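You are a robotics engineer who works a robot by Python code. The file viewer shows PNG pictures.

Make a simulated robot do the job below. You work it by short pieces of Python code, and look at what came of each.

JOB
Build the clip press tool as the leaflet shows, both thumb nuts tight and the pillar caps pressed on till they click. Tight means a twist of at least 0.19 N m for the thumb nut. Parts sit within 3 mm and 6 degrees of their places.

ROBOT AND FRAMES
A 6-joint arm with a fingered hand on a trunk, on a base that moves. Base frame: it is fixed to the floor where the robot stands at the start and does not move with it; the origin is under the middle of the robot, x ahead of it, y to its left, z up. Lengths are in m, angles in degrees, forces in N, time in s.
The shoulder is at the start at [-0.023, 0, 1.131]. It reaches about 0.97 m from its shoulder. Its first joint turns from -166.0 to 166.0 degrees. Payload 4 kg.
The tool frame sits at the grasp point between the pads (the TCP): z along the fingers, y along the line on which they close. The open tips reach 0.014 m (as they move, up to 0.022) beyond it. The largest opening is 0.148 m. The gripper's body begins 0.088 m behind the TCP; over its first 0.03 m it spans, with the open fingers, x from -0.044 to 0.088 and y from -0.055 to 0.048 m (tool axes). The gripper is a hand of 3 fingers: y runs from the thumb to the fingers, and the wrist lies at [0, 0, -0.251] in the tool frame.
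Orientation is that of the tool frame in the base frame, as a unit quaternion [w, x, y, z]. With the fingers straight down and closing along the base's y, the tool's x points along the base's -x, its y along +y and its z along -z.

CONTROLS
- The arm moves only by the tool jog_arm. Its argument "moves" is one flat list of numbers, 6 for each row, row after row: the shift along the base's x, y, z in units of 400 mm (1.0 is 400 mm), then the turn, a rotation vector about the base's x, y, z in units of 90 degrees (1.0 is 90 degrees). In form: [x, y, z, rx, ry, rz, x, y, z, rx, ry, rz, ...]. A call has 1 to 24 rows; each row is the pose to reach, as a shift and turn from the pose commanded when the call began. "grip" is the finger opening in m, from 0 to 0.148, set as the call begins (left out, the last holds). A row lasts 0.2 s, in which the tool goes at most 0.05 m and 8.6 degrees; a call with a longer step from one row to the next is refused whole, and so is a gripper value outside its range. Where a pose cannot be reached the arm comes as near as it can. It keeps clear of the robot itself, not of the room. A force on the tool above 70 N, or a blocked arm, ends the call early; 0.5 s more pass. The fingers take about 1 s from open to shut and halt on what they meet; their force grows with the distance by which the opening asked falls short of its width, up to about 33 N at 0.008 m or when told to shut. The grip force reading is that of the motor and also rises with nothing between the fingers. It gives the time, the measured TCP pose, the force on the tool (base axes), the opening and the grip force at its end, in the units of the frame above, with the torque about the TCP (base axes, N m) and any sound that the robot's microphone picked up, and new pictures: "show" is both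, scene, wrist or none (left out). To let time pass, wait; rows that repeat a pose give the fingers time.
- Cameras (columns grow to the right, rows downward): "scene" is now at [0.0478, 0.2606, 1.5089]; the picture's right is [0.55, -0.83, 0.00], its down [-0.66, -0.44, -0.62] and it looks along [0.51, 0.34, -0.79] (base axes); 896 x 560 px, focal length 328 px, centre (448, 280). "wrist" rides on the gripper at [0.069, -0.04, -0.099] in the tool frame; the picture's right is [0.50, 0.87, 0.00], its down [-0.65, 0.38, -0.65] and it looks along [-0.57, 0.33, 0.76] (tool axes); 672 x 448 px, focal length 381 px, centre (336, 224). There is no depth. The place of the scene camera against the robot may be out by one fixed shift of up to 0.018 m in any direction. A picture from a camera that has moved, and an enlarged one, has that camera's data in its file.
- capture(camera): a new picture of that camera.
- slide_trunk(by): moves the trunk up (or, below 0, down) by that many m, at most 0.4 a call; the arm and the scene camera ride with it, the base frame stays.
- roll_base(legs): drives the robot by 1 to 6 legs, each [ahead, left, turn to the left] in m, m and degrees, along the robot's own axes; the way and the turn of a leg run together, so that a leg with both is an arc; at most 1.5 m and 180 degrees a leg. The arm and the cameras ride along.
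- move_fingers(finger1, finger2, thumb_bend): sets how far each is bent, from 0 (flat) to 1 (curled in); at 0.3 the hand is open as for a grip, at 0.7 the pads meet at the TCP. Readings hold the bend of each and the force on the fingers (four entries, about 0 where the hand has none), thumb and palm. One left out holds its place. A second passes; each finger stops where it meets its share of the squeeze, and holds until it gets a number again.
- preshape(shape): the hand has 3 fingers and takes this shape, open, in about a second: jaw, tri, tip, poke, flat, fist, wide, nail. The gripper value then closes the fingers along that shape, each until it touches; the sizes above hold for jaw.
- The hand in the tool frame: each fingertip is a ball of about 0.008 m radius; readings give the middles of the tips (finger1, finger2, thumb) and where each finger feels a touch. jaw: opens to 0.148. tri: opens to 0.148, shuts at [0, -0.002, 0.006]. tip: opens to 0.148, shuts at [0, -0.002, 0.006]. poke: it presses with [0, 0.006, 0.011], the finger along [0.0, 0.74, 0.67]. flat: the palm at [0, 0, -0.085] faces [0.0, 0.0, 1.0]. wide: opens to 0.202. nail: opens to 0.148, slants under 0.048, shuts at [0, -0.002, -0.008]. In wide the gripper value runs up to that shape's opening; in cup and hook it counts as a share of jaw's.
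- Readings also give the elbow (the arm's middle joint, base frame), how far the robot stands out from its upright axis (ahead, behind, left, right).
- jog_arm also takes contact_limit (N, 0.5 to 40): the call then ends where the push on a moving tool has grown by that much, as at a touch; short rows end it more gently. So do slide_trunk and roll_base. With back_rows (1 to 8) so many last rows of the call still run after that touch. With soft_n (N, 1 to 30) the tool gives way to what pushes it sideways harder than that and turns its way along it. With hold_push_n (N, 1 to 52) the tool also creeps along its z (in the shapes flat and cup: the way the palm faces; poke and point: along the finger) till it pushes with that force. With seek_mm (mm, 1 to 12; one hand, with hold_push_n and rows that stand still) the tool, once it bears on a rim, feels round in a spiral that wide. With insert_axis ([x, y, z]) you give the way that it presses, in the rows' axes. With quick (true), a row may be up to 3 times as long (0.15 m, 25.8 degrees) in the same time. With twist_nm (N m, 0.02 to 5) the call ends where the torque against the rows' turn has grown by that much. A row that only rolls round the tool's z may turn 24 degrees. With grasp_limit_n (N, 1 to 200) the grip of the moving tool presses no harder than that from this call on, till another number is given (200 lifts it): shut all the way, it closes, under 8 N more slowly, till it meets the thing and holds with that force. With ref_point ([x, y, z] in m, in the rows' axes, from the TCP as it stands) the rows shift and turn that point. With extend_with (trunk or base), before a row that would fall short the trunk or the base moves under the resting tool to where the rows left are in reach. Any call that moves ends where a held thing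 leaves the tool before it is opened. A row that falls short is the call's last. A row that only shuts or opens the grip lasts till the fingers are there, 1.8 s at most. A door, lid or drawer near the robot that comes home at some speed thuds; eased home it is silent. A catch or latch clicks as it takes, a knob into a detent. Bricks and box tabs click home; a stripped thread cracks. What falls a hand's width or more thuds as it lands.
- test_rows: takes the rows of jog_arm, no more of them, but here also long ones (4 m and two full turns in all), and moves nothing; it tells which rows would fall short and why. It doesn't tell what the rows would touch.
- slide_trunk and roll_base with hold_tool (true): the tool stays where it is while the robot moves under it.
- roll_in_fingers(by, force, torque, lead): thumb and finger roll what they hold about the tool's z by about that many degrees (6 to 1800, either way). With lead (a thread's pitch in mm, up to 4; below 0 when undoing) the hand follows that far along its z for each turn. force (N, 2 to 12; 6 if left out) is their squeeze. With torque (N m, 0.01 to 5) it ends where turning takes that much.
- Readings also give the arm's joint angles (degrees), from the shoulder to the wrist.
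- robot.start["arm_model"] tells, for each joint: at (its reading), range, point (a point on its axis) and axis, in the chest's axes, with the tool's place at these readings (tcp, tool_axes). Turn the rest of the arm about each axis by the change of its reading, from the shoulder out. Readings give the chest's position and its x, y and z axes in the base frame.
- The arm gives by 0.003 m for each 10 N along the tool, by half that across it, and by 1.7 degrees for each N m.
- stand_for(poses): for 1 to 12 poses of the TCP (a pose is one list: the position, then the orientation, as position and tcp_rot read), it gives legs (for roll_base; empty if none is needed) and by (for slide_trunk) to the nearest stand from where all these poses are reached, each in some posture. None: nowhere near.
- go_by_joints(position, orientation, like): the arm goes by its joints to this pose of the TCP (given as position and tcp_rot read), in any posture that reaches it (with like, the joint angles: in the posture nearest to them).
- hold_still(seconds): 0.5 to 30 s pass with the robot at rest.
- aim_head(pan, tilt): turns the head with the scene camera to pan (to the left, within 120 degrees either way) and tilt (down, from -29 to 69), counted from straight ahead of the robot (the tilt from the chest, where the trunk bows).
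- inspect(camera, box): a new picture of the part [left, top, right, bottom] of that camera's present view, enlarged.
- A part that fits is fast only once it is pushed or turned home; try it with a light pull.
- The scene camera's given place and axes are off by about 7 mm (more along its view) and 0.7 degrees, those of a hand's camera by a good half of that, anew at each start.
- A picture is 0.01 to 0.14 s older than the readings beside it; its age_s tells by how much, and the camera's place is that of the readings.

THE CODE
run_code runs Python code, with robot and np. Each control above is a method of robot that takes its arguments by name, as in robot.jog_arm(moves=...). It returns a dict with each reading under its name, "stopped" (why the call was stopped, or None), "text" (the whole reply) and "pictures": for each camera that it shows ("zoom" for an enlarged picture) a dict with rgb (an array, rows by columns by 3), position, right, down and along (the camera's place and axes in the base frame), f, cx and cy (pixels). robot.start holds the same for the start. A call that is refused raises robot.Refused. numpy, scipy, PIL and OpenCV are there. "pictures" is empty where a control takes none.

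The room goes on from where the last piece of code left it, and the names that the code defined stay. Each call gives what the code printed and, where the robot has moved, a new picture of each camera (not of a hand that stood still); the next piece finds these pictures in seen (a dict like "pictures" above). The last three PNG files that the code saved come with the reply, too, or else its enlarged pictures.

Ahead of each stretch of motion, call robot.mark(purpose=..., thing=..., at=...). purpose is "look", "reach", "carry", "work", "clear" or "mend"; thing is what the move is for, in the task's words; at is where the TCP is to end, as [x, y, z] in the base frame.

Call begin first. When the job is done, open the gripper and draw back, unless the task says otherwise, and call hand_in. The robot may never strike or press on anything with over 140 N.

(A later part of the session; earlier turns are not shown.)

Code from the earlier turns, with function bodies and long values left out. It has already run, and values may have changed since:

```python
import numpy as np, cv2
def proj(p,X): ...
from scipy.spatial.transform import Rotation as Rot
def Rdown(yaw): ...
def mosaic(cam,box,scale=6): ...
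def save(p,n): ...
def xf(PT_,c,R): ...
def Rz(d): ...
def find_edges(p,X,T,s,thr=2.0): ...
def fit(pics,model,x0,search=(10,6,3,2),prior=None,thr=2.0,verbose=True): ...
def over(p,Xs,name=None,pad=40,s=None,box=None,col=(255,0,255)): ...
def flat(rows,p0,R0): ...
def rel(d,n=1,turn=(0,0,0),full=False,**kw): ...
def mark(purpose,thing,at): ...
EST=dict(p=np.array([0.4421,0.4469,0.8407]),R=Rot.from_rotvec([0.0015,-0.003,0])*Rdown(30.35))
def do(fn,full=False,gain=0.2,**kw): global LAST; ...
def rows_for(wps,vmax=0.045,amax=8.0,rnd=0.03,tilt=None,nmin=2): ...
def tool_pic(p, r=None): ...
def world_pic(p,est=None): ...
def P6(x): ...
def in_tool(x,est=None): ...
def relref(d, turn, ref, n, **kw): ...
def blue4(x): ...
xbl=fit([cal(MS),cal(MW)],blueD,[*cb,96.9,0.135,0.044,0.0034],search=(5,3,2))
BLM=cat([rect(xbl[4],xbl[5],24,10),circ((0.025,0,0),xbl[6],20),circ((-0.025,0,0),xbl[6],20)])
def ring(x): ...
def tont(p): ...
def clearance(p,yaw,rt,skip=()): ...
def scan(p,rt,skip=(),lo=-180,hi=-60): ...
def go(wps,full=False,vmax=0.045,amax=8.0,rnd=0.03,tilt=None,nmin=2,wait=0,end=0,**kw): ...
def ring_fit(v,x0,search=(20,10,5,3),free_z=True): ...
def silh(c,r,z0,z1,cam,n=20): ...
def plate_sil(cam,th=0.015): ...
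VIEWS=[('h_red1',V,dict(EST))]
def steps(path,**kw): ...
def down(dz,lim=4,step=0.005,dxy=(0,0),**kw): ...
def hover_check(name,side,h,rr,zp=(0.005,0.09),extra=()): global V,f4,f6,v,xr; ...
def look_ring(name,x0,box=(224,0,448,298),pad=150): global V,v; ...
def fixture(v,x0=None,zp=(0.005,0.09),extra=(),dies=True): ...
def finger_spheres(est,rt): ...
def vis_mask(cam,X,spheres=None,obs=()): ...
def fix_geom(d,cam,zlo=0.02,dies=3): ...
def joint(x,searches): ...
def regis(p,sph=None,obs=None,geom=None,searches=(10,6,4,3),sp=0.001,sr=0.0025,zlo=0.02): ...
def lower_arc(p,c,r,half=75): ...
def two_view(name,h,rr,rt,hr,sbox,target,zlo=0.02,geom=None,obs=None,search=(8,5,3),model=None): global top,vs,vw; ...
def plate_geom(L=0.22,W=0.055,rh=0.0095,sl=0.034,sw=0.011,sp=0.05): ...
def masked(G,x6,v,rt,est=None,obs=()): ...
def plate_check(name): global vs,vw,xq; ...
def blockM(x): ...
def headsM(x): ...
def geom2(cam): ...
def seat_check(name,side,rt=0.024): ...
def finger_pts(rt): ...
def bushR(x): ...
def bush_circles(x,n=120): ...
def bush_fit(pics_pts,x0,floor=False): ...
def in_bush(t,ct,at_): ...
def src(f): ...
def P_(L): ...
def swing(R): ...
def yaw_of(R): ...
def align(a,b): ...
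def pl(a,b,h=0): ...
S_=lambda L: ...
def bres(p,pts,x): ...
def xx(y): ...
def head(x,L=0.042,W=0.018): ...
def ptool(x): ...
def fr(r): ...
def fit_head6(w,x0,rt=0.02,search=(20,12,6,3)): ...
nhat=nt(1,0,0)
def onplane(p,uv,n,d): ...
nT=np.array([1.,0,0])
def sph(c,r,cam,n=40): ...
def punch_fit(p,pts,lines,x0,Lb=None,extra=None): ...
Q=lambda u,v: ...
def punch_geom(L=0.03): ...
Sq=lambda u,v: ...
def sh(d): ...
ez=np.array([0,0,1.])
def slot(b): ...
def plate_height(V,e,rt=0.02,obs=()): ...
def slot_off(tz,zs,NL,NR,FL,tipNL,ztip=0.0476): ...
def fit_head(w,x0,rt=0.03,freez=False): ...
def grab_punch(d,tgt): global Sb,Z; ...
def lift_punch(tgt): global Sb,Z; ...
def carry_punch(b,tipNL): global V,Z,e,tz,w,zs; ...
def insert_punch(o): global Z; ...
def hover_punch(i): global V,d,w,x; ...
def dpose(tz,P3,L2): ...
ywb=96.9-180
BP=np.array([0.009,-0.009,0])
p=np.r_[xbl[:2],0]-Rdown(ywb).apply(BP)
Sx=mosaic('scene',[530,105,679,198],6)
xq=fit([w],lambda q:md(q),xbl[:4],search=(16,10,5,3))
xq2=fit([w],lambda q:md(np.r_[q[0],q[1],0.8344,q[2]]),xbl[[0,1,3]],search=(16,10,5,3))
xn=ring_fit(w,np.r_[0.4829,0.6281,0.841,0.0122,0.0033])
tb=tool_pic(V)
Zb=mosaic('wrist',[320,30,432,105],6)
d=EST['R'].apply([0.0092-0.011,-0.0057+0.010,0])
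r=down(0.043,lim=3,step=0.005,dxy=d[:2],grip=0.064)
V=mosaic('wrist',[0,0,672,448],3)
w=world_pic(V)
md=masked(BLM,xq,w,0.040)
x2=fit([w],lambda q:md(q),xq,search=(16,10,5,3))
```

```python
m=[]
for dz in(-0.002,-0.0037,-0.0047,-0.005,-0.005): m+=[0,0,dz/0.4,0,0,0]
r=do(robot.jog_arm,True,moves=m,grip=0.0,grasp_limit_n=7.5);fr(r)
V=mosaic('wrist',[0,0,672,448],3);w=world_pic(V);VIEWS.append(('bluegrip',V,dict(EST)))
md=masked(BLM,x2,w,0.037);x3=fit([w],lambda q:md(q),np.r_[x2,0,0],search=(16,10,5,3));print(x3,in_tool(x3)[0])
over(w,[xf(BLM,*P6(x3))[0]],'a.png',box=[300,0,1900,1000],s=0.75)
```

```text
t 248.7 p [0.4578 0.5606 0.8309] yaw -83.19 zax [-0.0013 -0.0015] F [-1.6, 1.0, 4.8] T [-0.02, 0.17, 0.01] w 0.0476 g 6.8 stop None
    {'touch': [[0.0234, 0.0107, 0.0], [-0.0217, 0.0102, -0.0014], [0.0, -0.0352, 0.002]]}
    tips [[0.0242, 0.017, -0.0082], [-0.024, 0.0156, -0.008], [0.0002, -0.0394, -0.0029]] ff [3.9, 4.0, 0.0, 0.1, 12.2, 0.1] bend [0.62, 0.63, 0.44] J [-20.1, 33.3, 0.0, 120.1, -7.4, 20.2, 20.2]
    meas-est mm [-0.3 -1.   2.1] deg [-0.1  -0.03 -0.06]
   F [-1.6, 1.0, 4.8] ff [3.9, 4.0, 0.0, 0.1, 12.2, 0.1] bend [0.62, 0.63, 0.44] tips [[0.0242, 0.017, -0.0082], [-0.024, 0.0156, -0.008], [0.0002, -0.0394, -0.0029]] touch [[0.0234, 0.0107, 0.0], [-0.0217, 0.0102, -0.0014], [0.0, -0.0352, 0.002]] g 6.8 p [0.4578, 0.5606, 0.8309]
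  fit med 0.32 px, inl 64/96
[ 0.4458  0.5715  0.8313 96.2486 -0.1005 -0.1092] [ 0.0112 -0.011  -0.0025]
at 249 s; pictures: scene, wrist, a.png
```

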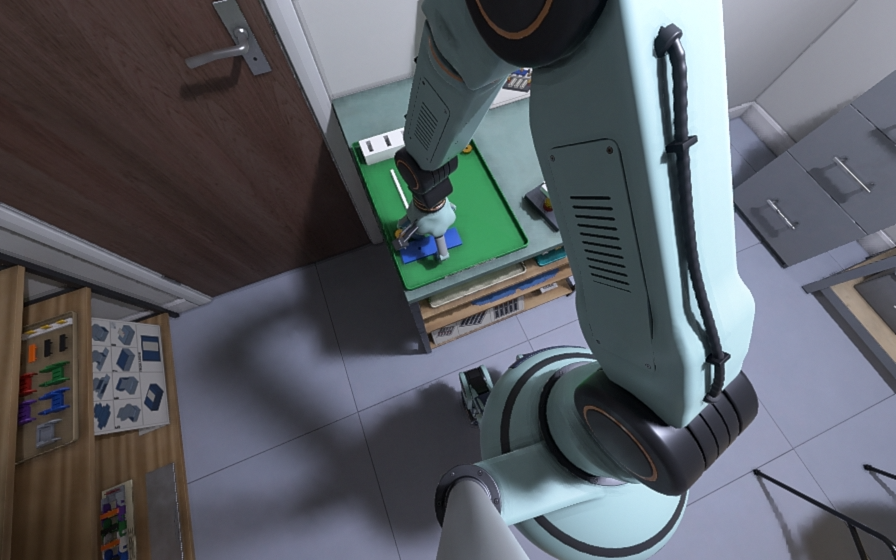

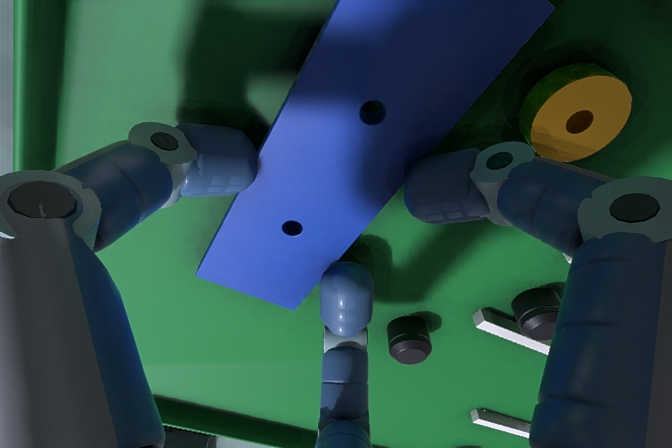

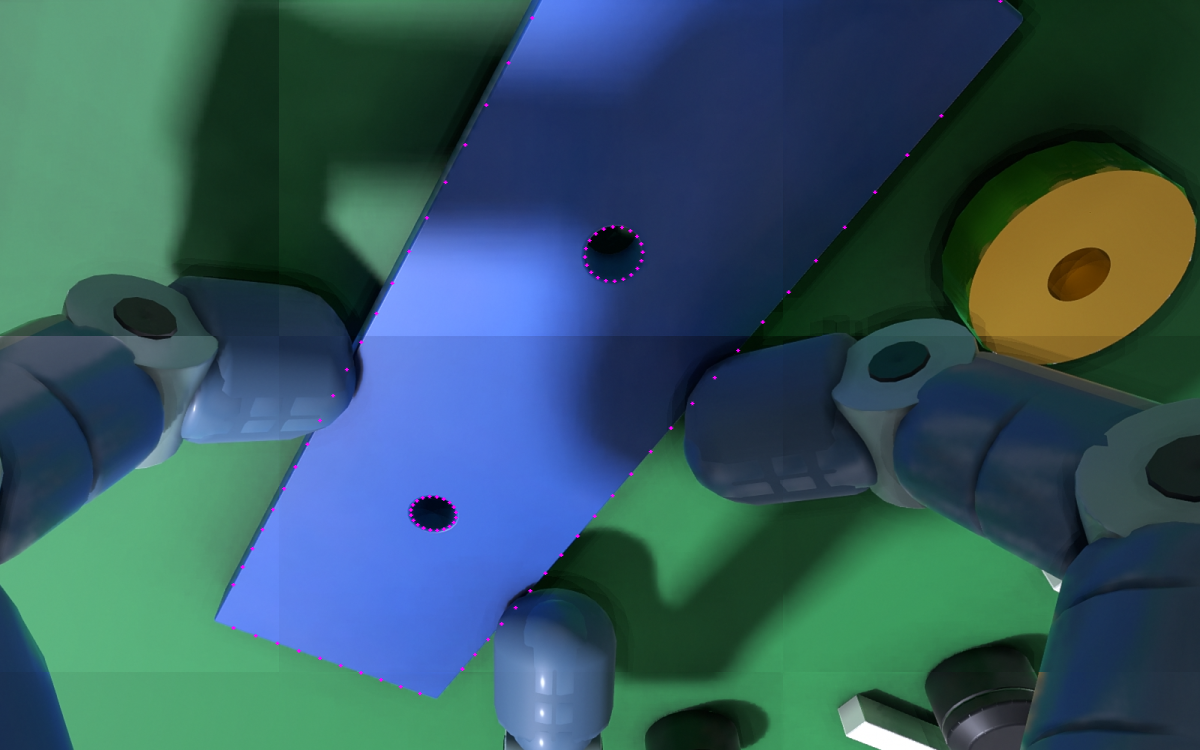

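```python
mark('carry','blue clamp plate over the studs',np.r_[slot(0)[:2],0.916])
r=rel([0,0,0.014],n=4,grasp_limit_n=10);fr(r)
V=mosaic('wrist',[0,0,672,448],3);w=world_pic(V);VIEWS.append(('bluelift',V,dict(EST)))
md=masked(BLM,x3+[0,0,0.014,0,0,0],w,0.035);x4=fit([w],lambda q:md(q),x3+[0,0,0.014,0,0,0],search=(30,20,10,5,3));print(x4,in_tool(x4)[0])
over(w,[xf(BLM,*P6(x4))[0]],'a.png',box=[300,0,1900,1000],s=0.75)
```

```text
t 249.9 p [0.4583 0.5622 0.8376] yaw -83.11 zax [ 0.003  -0.0027] F [0.1, -0.1, 0.0] T [0.01, -0.03, -0.02] w 0.0252 g 9.6 stop stopped in row 4: the held thing left the tool; the commanded pose is now the measured one
   F [0.1, -0.1, 0.0] ff [0.0, 0.1, 0.1, 0.0, 0.0, 0.1] bend [0.74, 0.74, 0.56] tips [[0.0113, 0.0063, -0.0131], [-0.0113, 0.0066, -0.0124], [-0.0003, -0.0205, -0.0112]] touch None g 9.6 p [0.4583, 0.5622, 0.8376]
  fit med 0.84 px, inl 18/95
[ 0.4496  0.5708  0.839  97.2839 -3.8906  4.4232] [ 0.0096 -0.0076 -0.0014]
at 251 s; pictures: scene, wrist, a.png
```

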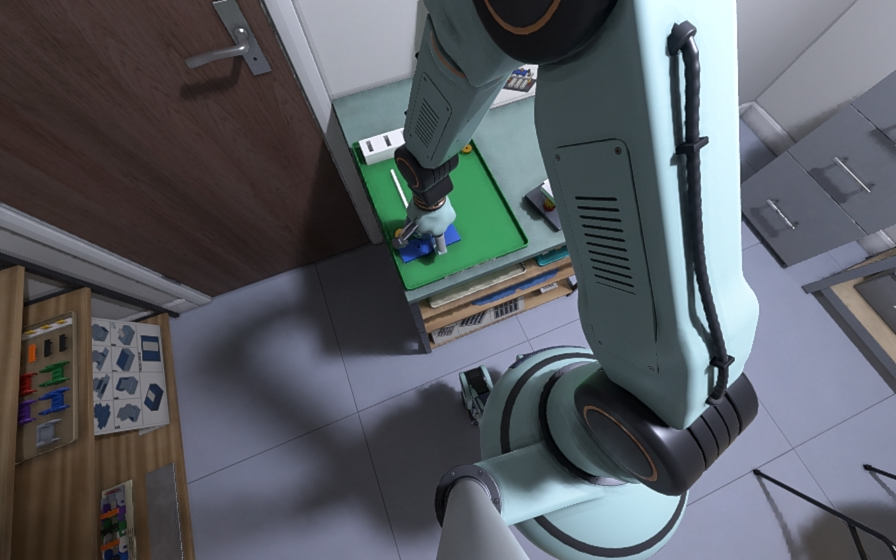

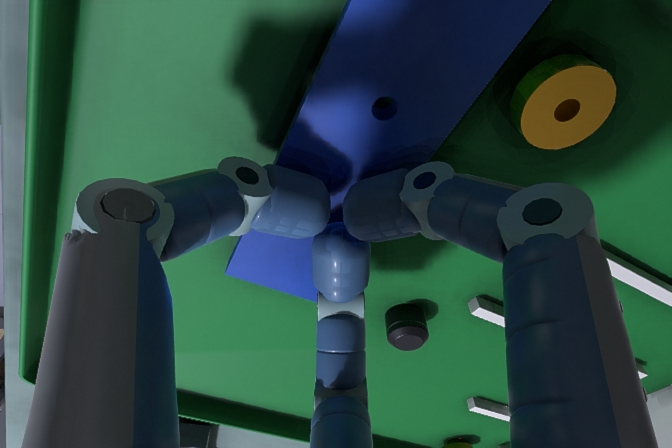

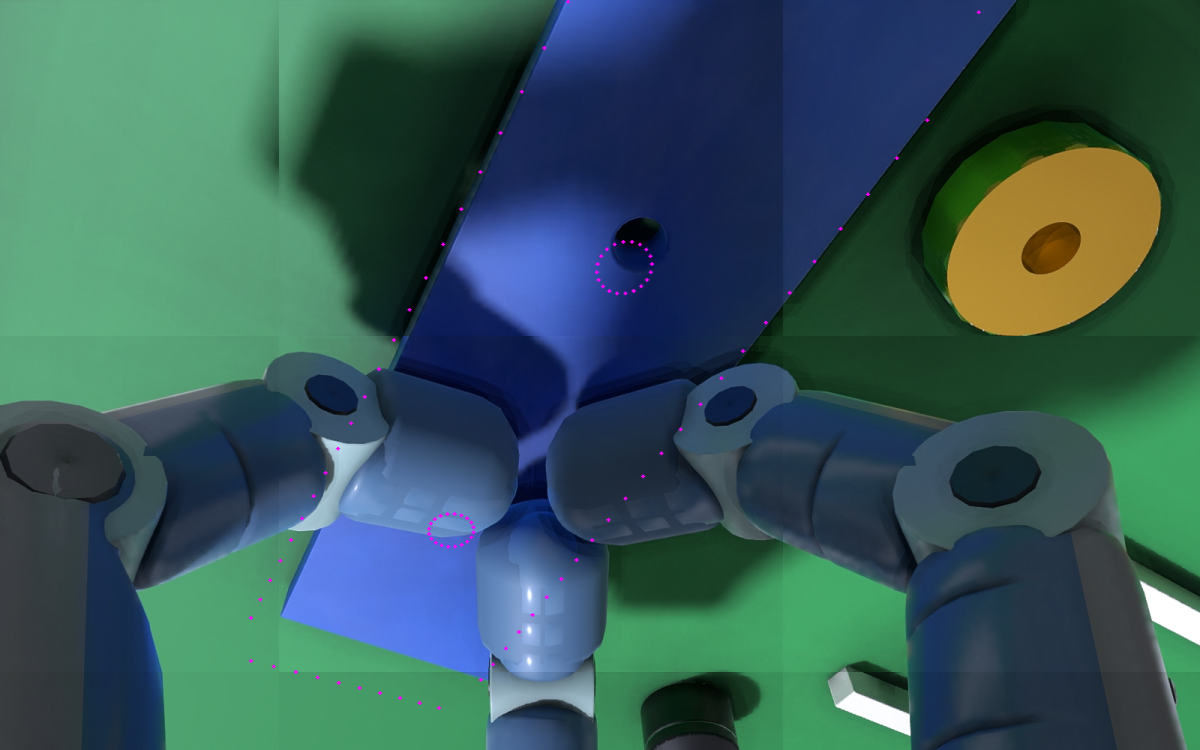

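```python
mark('mend','blue clamp plate, grip anew',[0.458,0.56,0.839])
r=go([(np.r_[EST['p'][:2],0.868],-81.5)],grip=0.06)
r=robot.preshape(shape='jaw');fr(r)
V=mosaic('wrist',[0,0,672,448],3);w=world_pic(V);VIEWS.append(('bluehover2',V,dict(EST)))
best=None
for hd in(97,100,103):
    x0=np.r_[0.448,0.573,0.8335,hd];md=masked(BLM,x0,w,0.08)
    q=fit([w],lambda q:md(np.r_[q[0],q[1],0.8335,q[2]]),x0[[0,1,3]],search=(40,25,12,6,3));print(q)
    X_,T_=md(np.r_[q[:2],0.8335,q[2]]);E_,N_,ok=find_edges(w,X_,T_,3);sc=((np.abs(((proj(w,X_)-E_)*N_).sum(1))<1.5)&ok).sum()
    if best is None or sc>best[0]: best=(sc,q)
q=best[1];xq=fit([w],lambda q:md(q),np.r_[q[:2],0.8335,q[2]],search=(6,4,3));print(xq,in_tool(np.r_[xq,0,0])[0],EST['p'])
xn=ring_fit(w,np.r_[0.4864,0.6289,0.839,0.0122,0.0033]);print(xn)
over(w,[blue4(xq)[0],ring(xn)[0]],'a.png',box=[300,0,1900,1000],s=0.75)
```

```text
t 251.5 p [0.4586 0.561  0.8686] yaw -81.65 zax [-0.0045  0.0039] F [-0.3, 0.6, 0.7] T [-0.03, -0.03, 0.01] w 0.0568 g 0.1 stop None
    meas-est mm [ 0.3 -1.2  0.6] deg [ 0.22  0.26 -0.15]
   F [0.1, 0.3, 0.0] ff [0.0, 0.0, 0.0, 0.0, 0.0, 0.0] bend [0.3, 0.3, 0.32] tips [[0.0702, 0.0411, 0.0055], [-0.07, 0.0402, 0.0061], [-0.0002, -0.0811, 0.0062]] touch None g 0.1 p [0.4585, 0.561, 0.8683]
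  fit med 0.28 px, inl 76/108
[  0.4521   0.5725 100.4826]
  fit med 0.28 px, inl 76/108
[  0.4521   0.5725 100.4826]
  fit med 0.28 px, inl 76/108
[  0.4521   0.5725 100.4826]
  fit med 0.39 px, inl 80/108
[  0.452    0.5726   0.8337 100.5065] [ 0.0114 -0.0046  0.0344] [0.4584 0.562  0.8681]
  fit med 0.42 px, inl 75/80
[0.4861 0.6289 0.839  0.0122 0.0033]
at 253 s; pictures: scene, wrist, a.png
```

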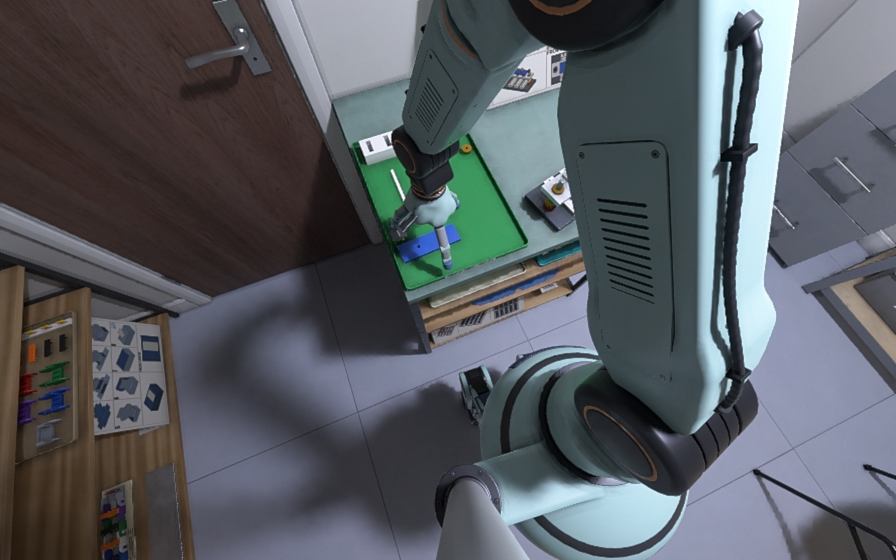

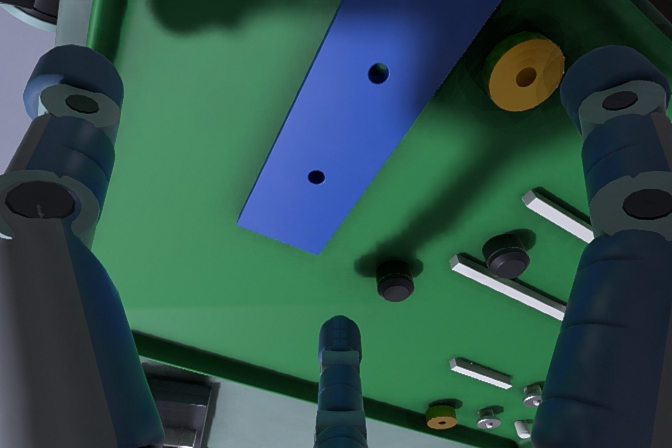

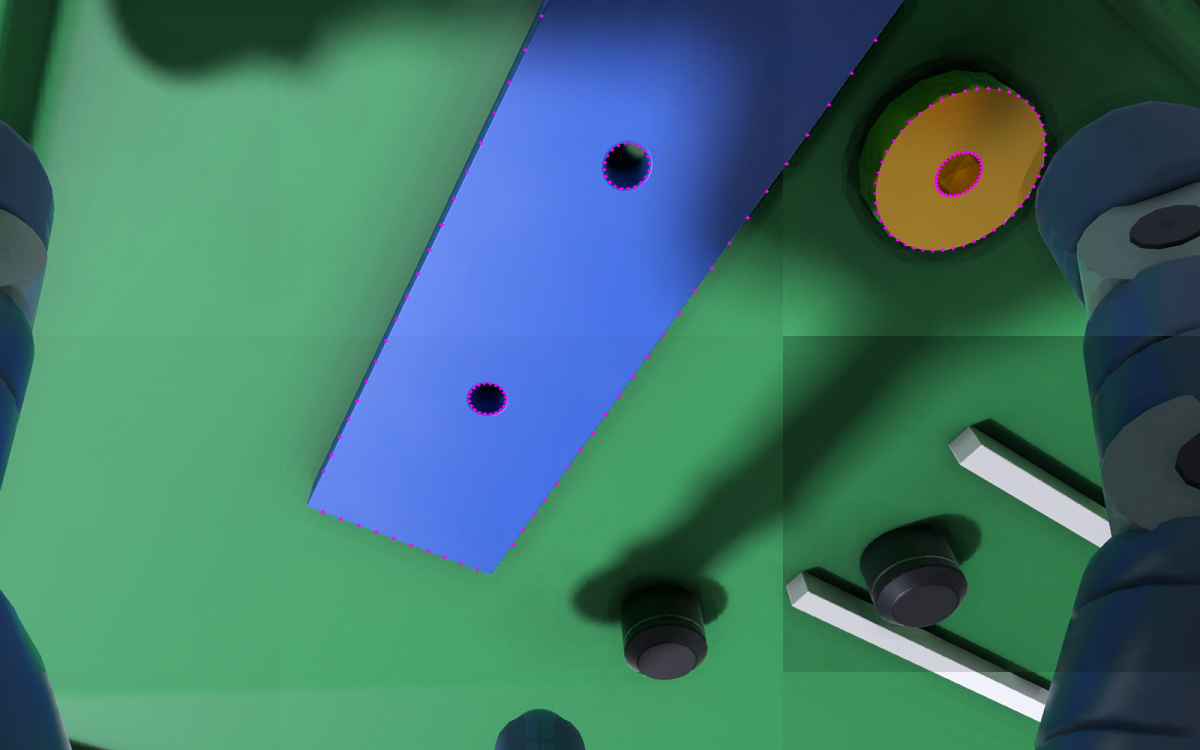

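```python
ywb=xq[3]-180
p=np.r_[xq[:2],0]-Rdown(ywb).apply([0.009,-0.0101,0])
r=go([(np.r_[p[:2],0.853],ywb)],grip=0.066,wait=2,grasp_limit_n=8);fr(r)
r=down(0.018,lim=3.5,step=0.004);fr(r)
if r['stopped'] and r['position'][2]<0.8425:
    m=[]
    for dz in(-0.001,-0.0015,-0.002,-0.002,-0.002,-0.002): m+=[0,0,dz/0.4,0,0,0]
    r=do(robot.jog_arm,True,moves=m,grip=0.0,grasp_limit_n=8);fr(r)
V=mosaic('wrist',[0,0,672,448],3);w=world_pic(V);VIEWS.append(('bluegrip2',V,dict(EST)))
md=masked(BLM,xq,w,0.037);x3=fit([w],lambda q:md(q),np.r_[xq,0,0],search=(20,10,5,3));print(x3,in_tool(x3)[0])
over(w,[xf(BLM,*P6(x3))[0]],'a.png',box=[300,0,1900,1000],s=0.75)
```

```text
t 255.4 p [0.4639 0.5657 0.8522] yaw -79.61 zax [ 0.0044 -0.001 ] F [-0.3, -0.7, -0.1] T [0.03, 0.01, 0.03] w 0.065 g 0.1 stop None
    meas-est mm [ 0.3  0.1 -0.8] deg [-0.06 -0.25 -0.12]
   F [-0.3, -0.7, -0.1] ff [0.0, 0.0, 0.0, 0.0, 0.0, 0.0] bend [0.53, 0.53, 0.52] tips [[0.0351, 0.02, 0.0065], [-0.0345, 0.0203, 0.0062], [-0.0004, -0.0413, 0.0057]] touch None g 0.1 p [0.4639, 0.5657, 0.8522]
t 257.1 p [0.4636 0.5655 0.8393] yaw -79.61 zax [ 0.0044 -0.001 ] F [-0.4, 0.1, 1.9] T [0.03, -0.01, -0.02] w 0.0661 g 0.1 stop stopped in row 5: the force on the tool changed by as much as was asked; the commanded pose now lies on the row's line, as far along as the tool got
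    tips [[0.0352, 0.02, 0.0049], [-0.036, 0.0196, 0.0061], [-0.0004, -0.0413, 0.0057]] ff [0.3, 0.3, 0.0, 0.1, 0.0, 0.1] bend [0.52, 0.52, 0.52] J [-20.4, 32.4, 0.0, 119.4, -7.3, 21.3, 16.7]
    went 13.5 of 18.0 mm
   F [-0.4, 0.1, 1.9] ff [0.3, 0.3, 0.0, 0.1, 0.0, 0.1] bend [0.52, 0.52, 0.52] tips [[0.0352, 0.02, 0.0049], [-0.036, 0.0196, 0.0061], [-0.0004, -0.0413, 0.0057]] touch None g 0.1 p [0.4636, 0.5655, 0.8393]
t 258.7 p [0.4642 0.5661 0.8383] yaw -79.61 zax [ 0.0044 -0.001 ] F [-0.3, 0.4, 5.7] T [-0.02, 0.12, -0.02] w 0.0554 g 8.6 stop None
    {'mean force': [0.97, -0.11, 5.52], 'touch': [[0.0229, 0.0107, 0.0061], [-0.0232, 0.0105, 0.0058], [0.0, -0.0351, 0.0078]]}
    tips [[0.023, 0.0168, 0.0038], [-0.0228, 0.0168, 0.0038], [0.0004, -0.0379, 0.0058]] ff [4.1, 4.2, 0.0, 0.1, 9.5, 0.0] bend [0.59, 0.6, 0.53] J [-20.4, 32.6, 0.0, 119.2, -7.2, 21.4, 16.7]
    meas-est mm [0.5 0.5 1. ] deg [-0.05 -0.2  -0.09]
   F [-0.3, 0.4, 5.7] ff [4.1, 4.2, 0.0, 0.1, 9.5, 0.0] bend [0.59, 0.6, 0.53] tips [[0.023, 0.0168, 0.0038], [-0.0228, 0.0168, 0.0038], [0.0004, -0.0379, 0.0058]] touch [[0.0229, 0.0107, 0.0061], [-0.0232, 0.0105, 0.0058], [0.0, -0.0351, 0.0078]] g 8.6 p [0.4642, 0.5661, 0.8383]
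  fit med 0.31 px, inl 59/93
[  0.4515   0.5732   0.8325 100.3683  -0.1746   0.1048] [ 0.0096 -0.0106  0.0048]
at 259 s; pictures: scene, wrist, a.png
```

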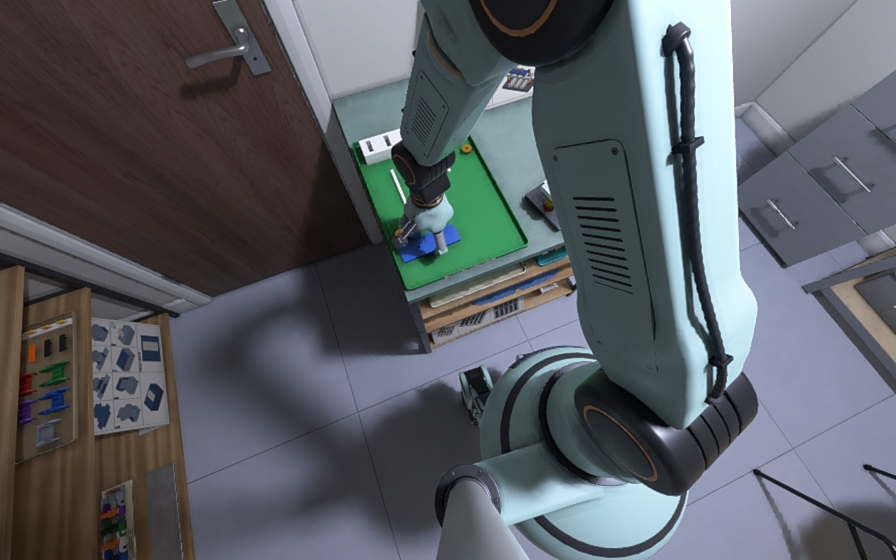

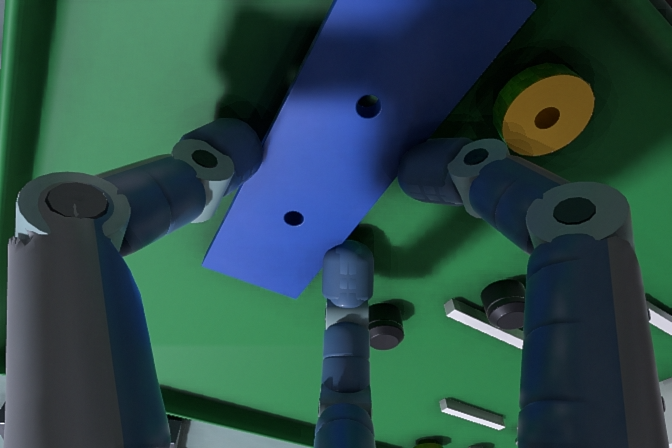

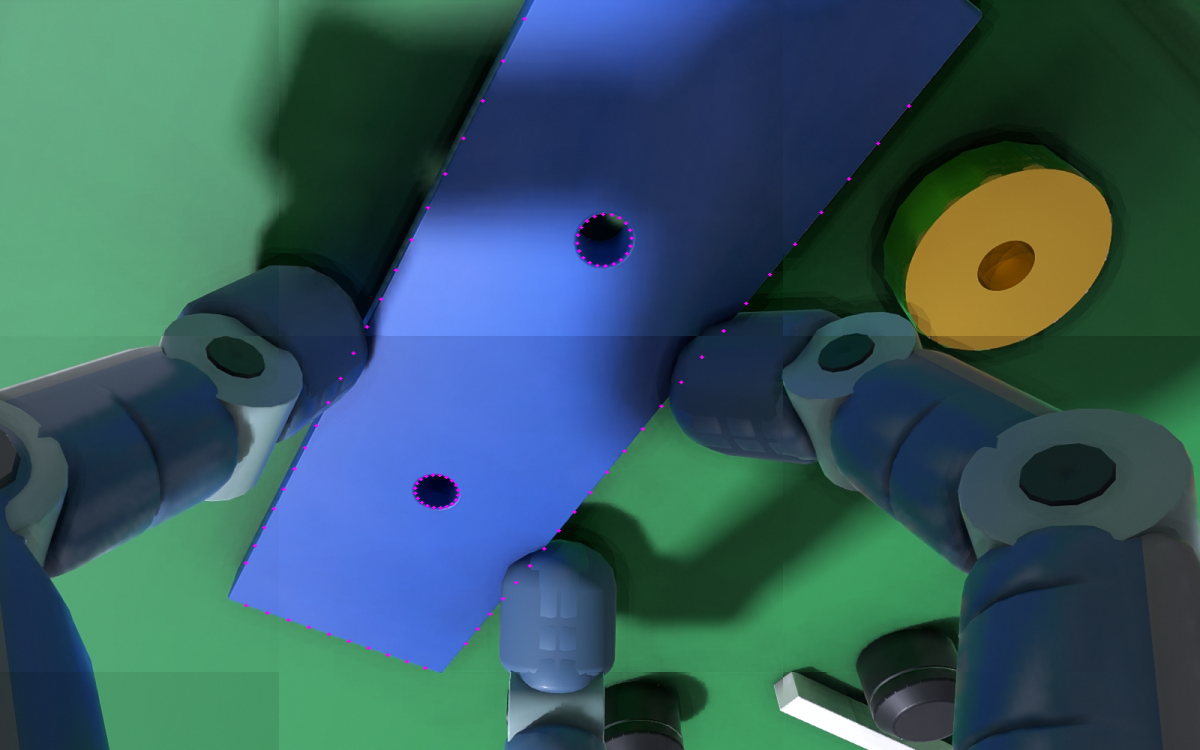

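```python
ax=Rz(100.4).apply([1,0,0])
r=relref([0,0,0.0003],4.0*ax,EST['R'].apply([0,-0.038,0.008]),3);fr(r)
save(mosaic('wrist',[224,75,448,298],3),'a.png')
```

```text
t 259.6 p [0.4645 0.5649 0.8384] yaw -79.68 zax [-0.0658 -0.0102] F [0.7, 0.1, 7.3] T [0.03, -0.09, -0.02] w 0.0532 g 8.2 stop None
    {'touch': [[0.0201, 0.013, 0.0065], [-0.0184, 0.0138, 0.0073], [-0.0003, -0.0335, 0.0079]]}
    meas-est mm [ 0.4 -0.8  3.5] deg [ 0.14 -0.11 -0.17]
   F [0.7, 0.1, 7.3] ff [6.5, 7.1, 0.0, 0.1, 8.2, 0.1] bend [0.61, 0.61, 0.54] tips [[0.0205, 0.0161, 0.0036], [-0.0207, 0.0157, 0.0034], [0.0002, -0.0391, 0.0063]] touch [[0.0201, 0.013, 0.0065], [-0.0184, 0.0138, 0.0073], [-0.0003, -0.0335, 0.0079]] g 8.2 p [0.4645, 0.5649, 0.8384]
at 260 s; pictures: scene, wrist, a.png
```

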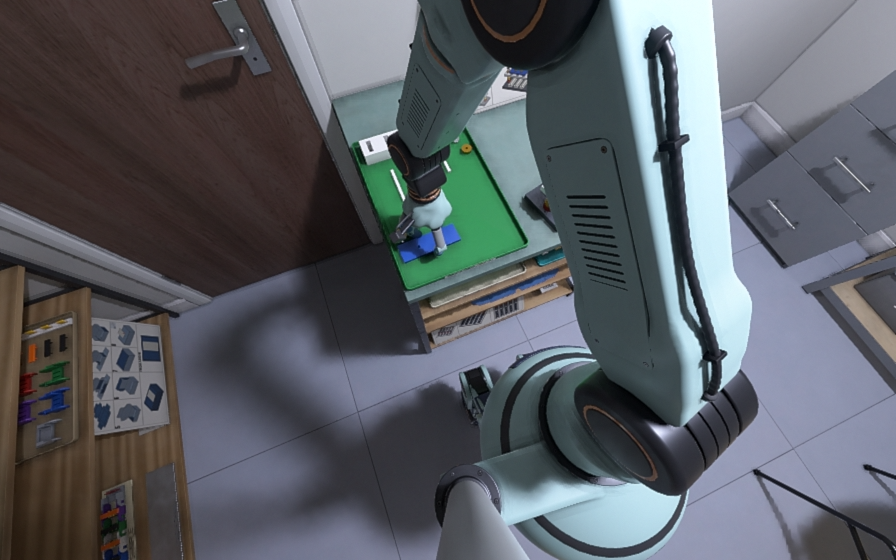

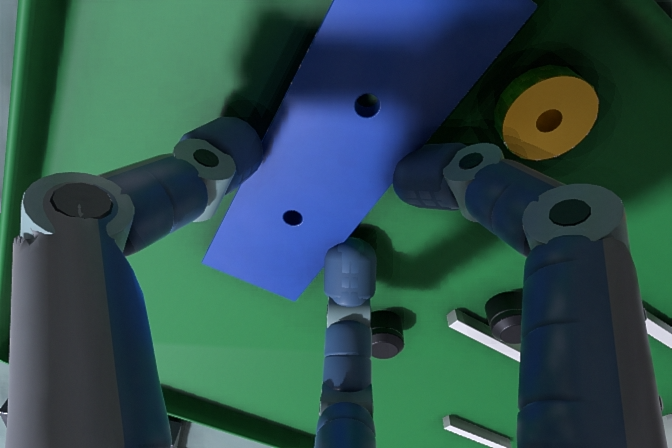

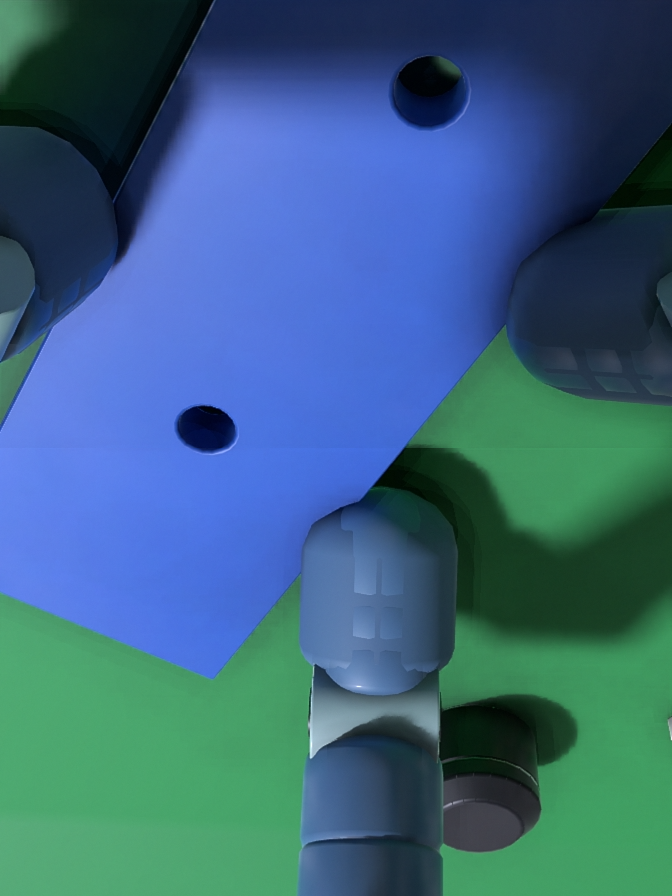

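```python
mark('carry','blue clamp plate over the studs',np.r_[slot(0)[:2],0.922])
r=rel([0,0,0.011],n=6);fr(r)
V=mosaic('wrist',[0,0,672,448],3);w=world_pic(V);VIEWS.append(('bluelift2',V,dict(EST)))
x0=np.r_[x3[:2],0.840,x3[3],0,0]
md=masked(BLM,x0,w,0.033);x4=fit([w],lambda q:md(q),x0,search=(30,20,10,5,3));print(x4,in_tool(x4)[0])
over(w,[xf(BLM,*P6(x4))[0]],'a.png',box=[300,0,1900,1000],s=0.75)
```

```text
t 261.4 p [0.465  0.5642 0.8441] yaw -79.68 zax [-0.0681 -0.0161] F [0.0, 0.0, -1.0] T [0.0, 0.01, -0.03] w 0.0347 g 8.3 stop stopped in row 6: the held thing left the tool; the commanded pose is now the measured one
   F [0.0, 0.0, -1.0] ff [0.0, 0.1, 0.0, 0.0, 0.0, 0.0] bend [0.68, 0.68, 0.6] tips [[0.0129, 0.0072, 0.0016], [-0.0133, 0.0069, 0.0015], [0.0001, -0.0219, 0.003]] touch None g 8.3 p [0.465, 0.5642, 0.8441]
  fit med 1.44 px, inl 12/87
[ 0.4519  0.5732  0.8409 98.714  -0.2021 -1.4039] [ 0.0113 -0.011   0.004 ]
at 263 s; pictures: scene, wrist, a.png
```

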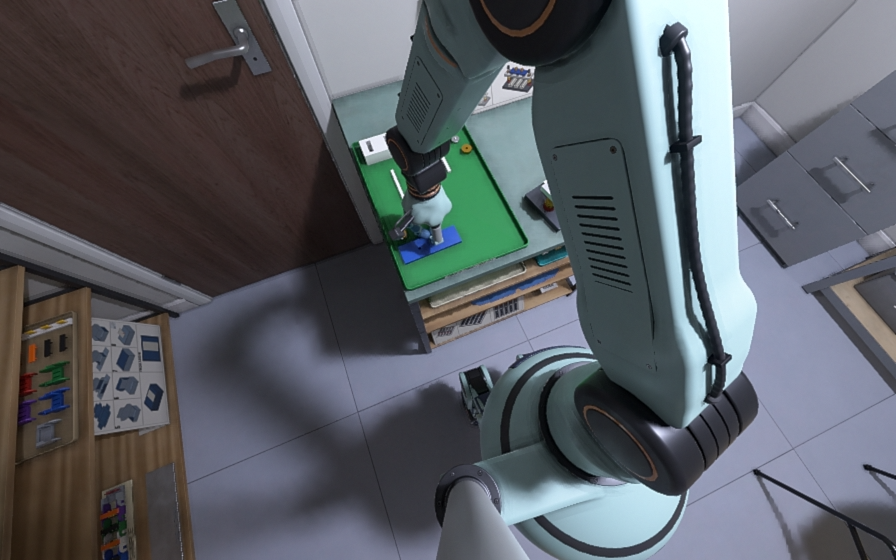

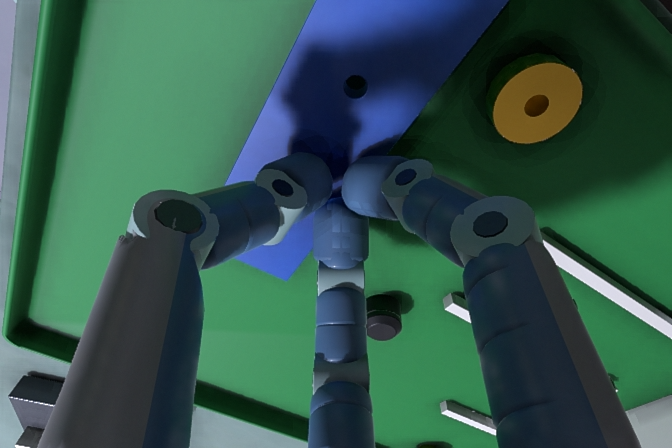

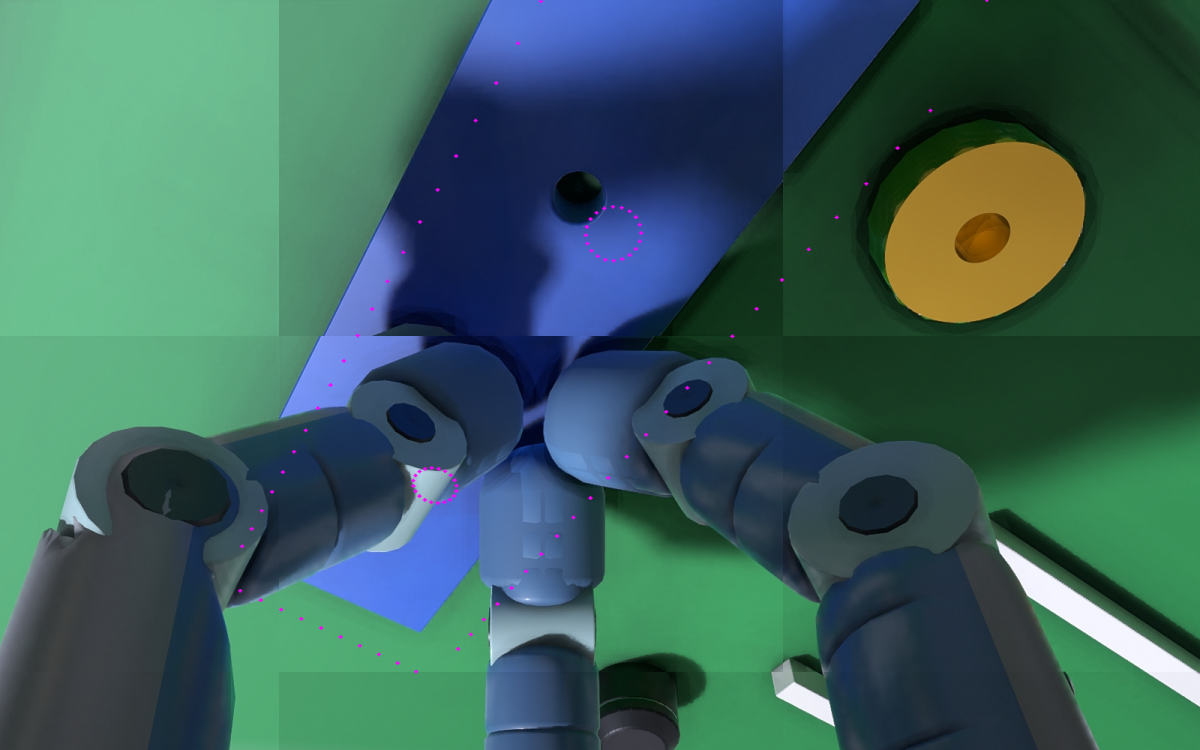

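```python
def find_blue(w,x0,rt,z=0.8335):
    best=None
    for hd in(-3,0,3):
      for dn in(-0.005,0,0.005):
        s0=np.r_[x0[:2]+dn*nhat[:2],z,x0[3]+hd];md=masked(BLM,s0,w,rt)
        q=fit([w],lambda q:md(np.r_[q[0],q[1],z,q[2]]),s0[[0,1,3]],search=(40,25,12,6,3),verbose=False)
        X_,T_=md(np.r_[q[:2],z,q[2]]);E_,N_,ok=find_edges(w,X_,T_,3);sc=((np.abs(((proj(w,X_)-E_)*N_).sum(1))<1.5)&ok).sum()
        if best is None or sc>best[0]: best=(sc,q,len(X_))
    print(best);q=best[1];md=masked(BLM,np.r_[q[:2],z,q[2]],w,rt)
    return fit([w],lambda q:md(q),np.r_[q[:2],z,q[2]],search=(6,4,3))
xq=find_blue(w,np.r_[0.446,0.572,0.8335,98],0.016);print(xq)
over(w,[blue4(xq)[0]],'a.png',box=[300,0,1900,1000],s=0.6)
u=Rz(xq[3]).apply([1,0,0]);p=xq[:3]-u*(0.068-0.026);print(p)
rows=rows_for([(np.r_[EST['p'][:2],0.865],-75),(np.r_[p[:2],0.868],xq[3]-90),(np.r_[p[:2],0.826],xq[3]-90)])
print(robot.test_rows(moves=flat(rows,EST['p'],EST['R']))['text'])
```

```text
(np.int64(22), array([  0.4479,   0.5718, 101.2576]), 63)
  fit med 0.43 px, inl 31/61
[ 0.4479  0.5709  0.831  99.7655]
[0.455  0.5295 0.831 ]
every row is in reach
fingertips at the last pose, as now bent (base frame): [[0.446, 0.533, 0.821], [0.46, 0.535, 0.821], [0.457, 0.519, 0.821]]
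at 263 s; pictures: scene, wrist, a.png
```

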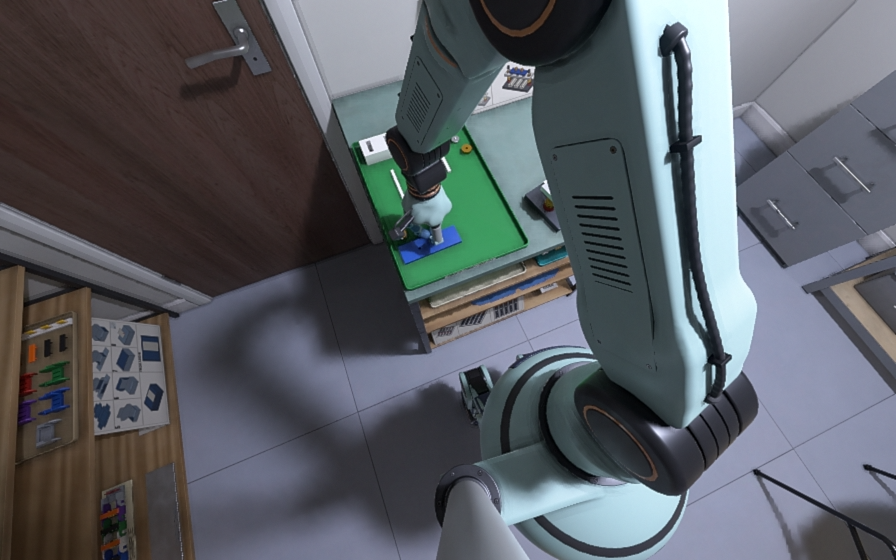

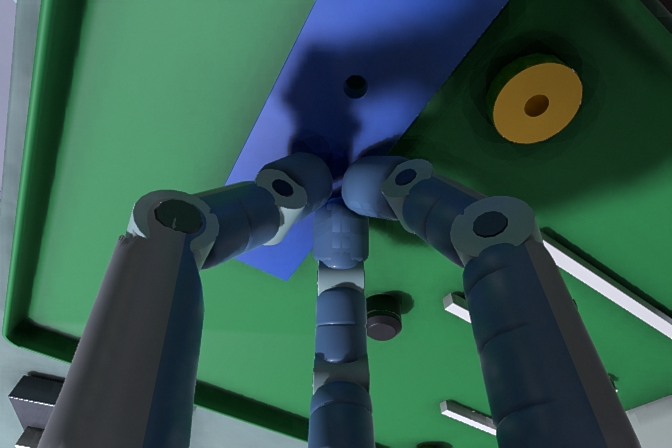

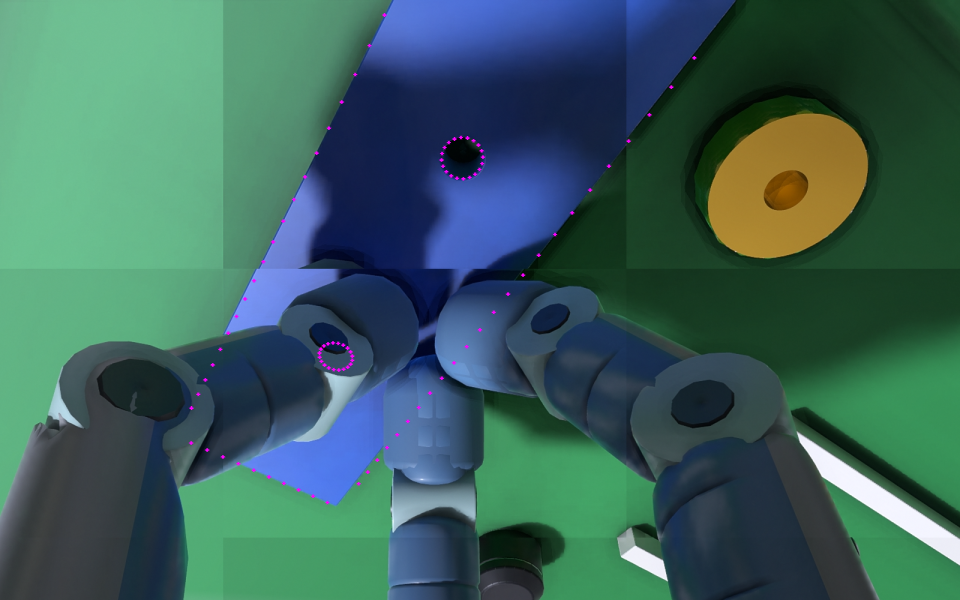

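```python
u=Rz(xq[3]).apply([1,0,0]);kax=np.cross(ez,u);T=Rot.from_rotvec(2.5*kax,degrees=True)
p=np.r_[0.4475,0.5712,0]-u*(0.068-0.026)
mark('mend','blue clamp plate, nail grip at its end',np.r_[p[:2],0.827])
r=go([(np.r_[EST['p'][:2],0.862],-72),(np.r_[p[:2],0.866],xq[3]-90)],tilt=T,grip=0.1,rnd=0.012)
r=robot.preshape(shape='nail')
r=rel([0,0,0],n=1,grip=0.053,grasp_limit_n=11);fr(r);print(r['gripper_width'])
V=mosaic('wrist',[0,0,672,448],3);w=world_pic(V);VIEWS.append(('bluehover3',V,dict(EST)))
xq=find_blue(w,np.r_[0.4475,0.5712,0.8335,99.8],0.036);print(xq,in_tool(np.r_[xq,0,0])[0],EST['p'])
over(w,[blue4(xq)[0]],'a.png',box=[300,0,1900,1000],s=0.75)
```

```text
t 265.6 p [0.4544 0.5304 0.8667] yaw 9.64 zax [ 0.0055 -0.0417] F [0.0, 0.3, 0.3] T [-0.01, 0.01, 0.01] w 0.0986 g 0.0 stop None
    meas-est mm [-0.2  0.6  0.7] deg [ 0.08  0.1  -0.13]
t 269.0 p [0.4545 0.5305 0.8667] yaw 9.53 zax [ 0.0055 -0.0417] F [-0.3, -0.1, 0.3] T [-0.03, 0.06, -0.02] w 0.0524 g 0.1 stop None
    {'mean force': [-0.07, 0.02, -0.13]}
    meas-est mm [-0.1  0.6  0.6] deg [ 0.06  0.08 -0.21]
   F [-0.3, -0.1, 0.3] ff [0.1, 0.0, 0.1, 0.0, 0.0, 0.0] bend [0.59, 0.59, 0.48] tips [[0.0287, 0.0172, -0.0055], [-0.0295, 0.0167, -0.0051], [0.0001, -0.0341, -0.0044]] touch None g 0.1 p [0.4545, 0.5305, 0.8667]
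0.0524
(np.int64(78), array([ 0.4472,  0.5706, 99.5257]), 80)
  fit med 0.27 px, inl 66/68
[ 0.4472  0.5706  0.8335 99.5253] [0.0004 0.0426 0.0309] [0.4546 0.53   0.8663]
at 269 s; pictures: scene, wrist, a.png
```

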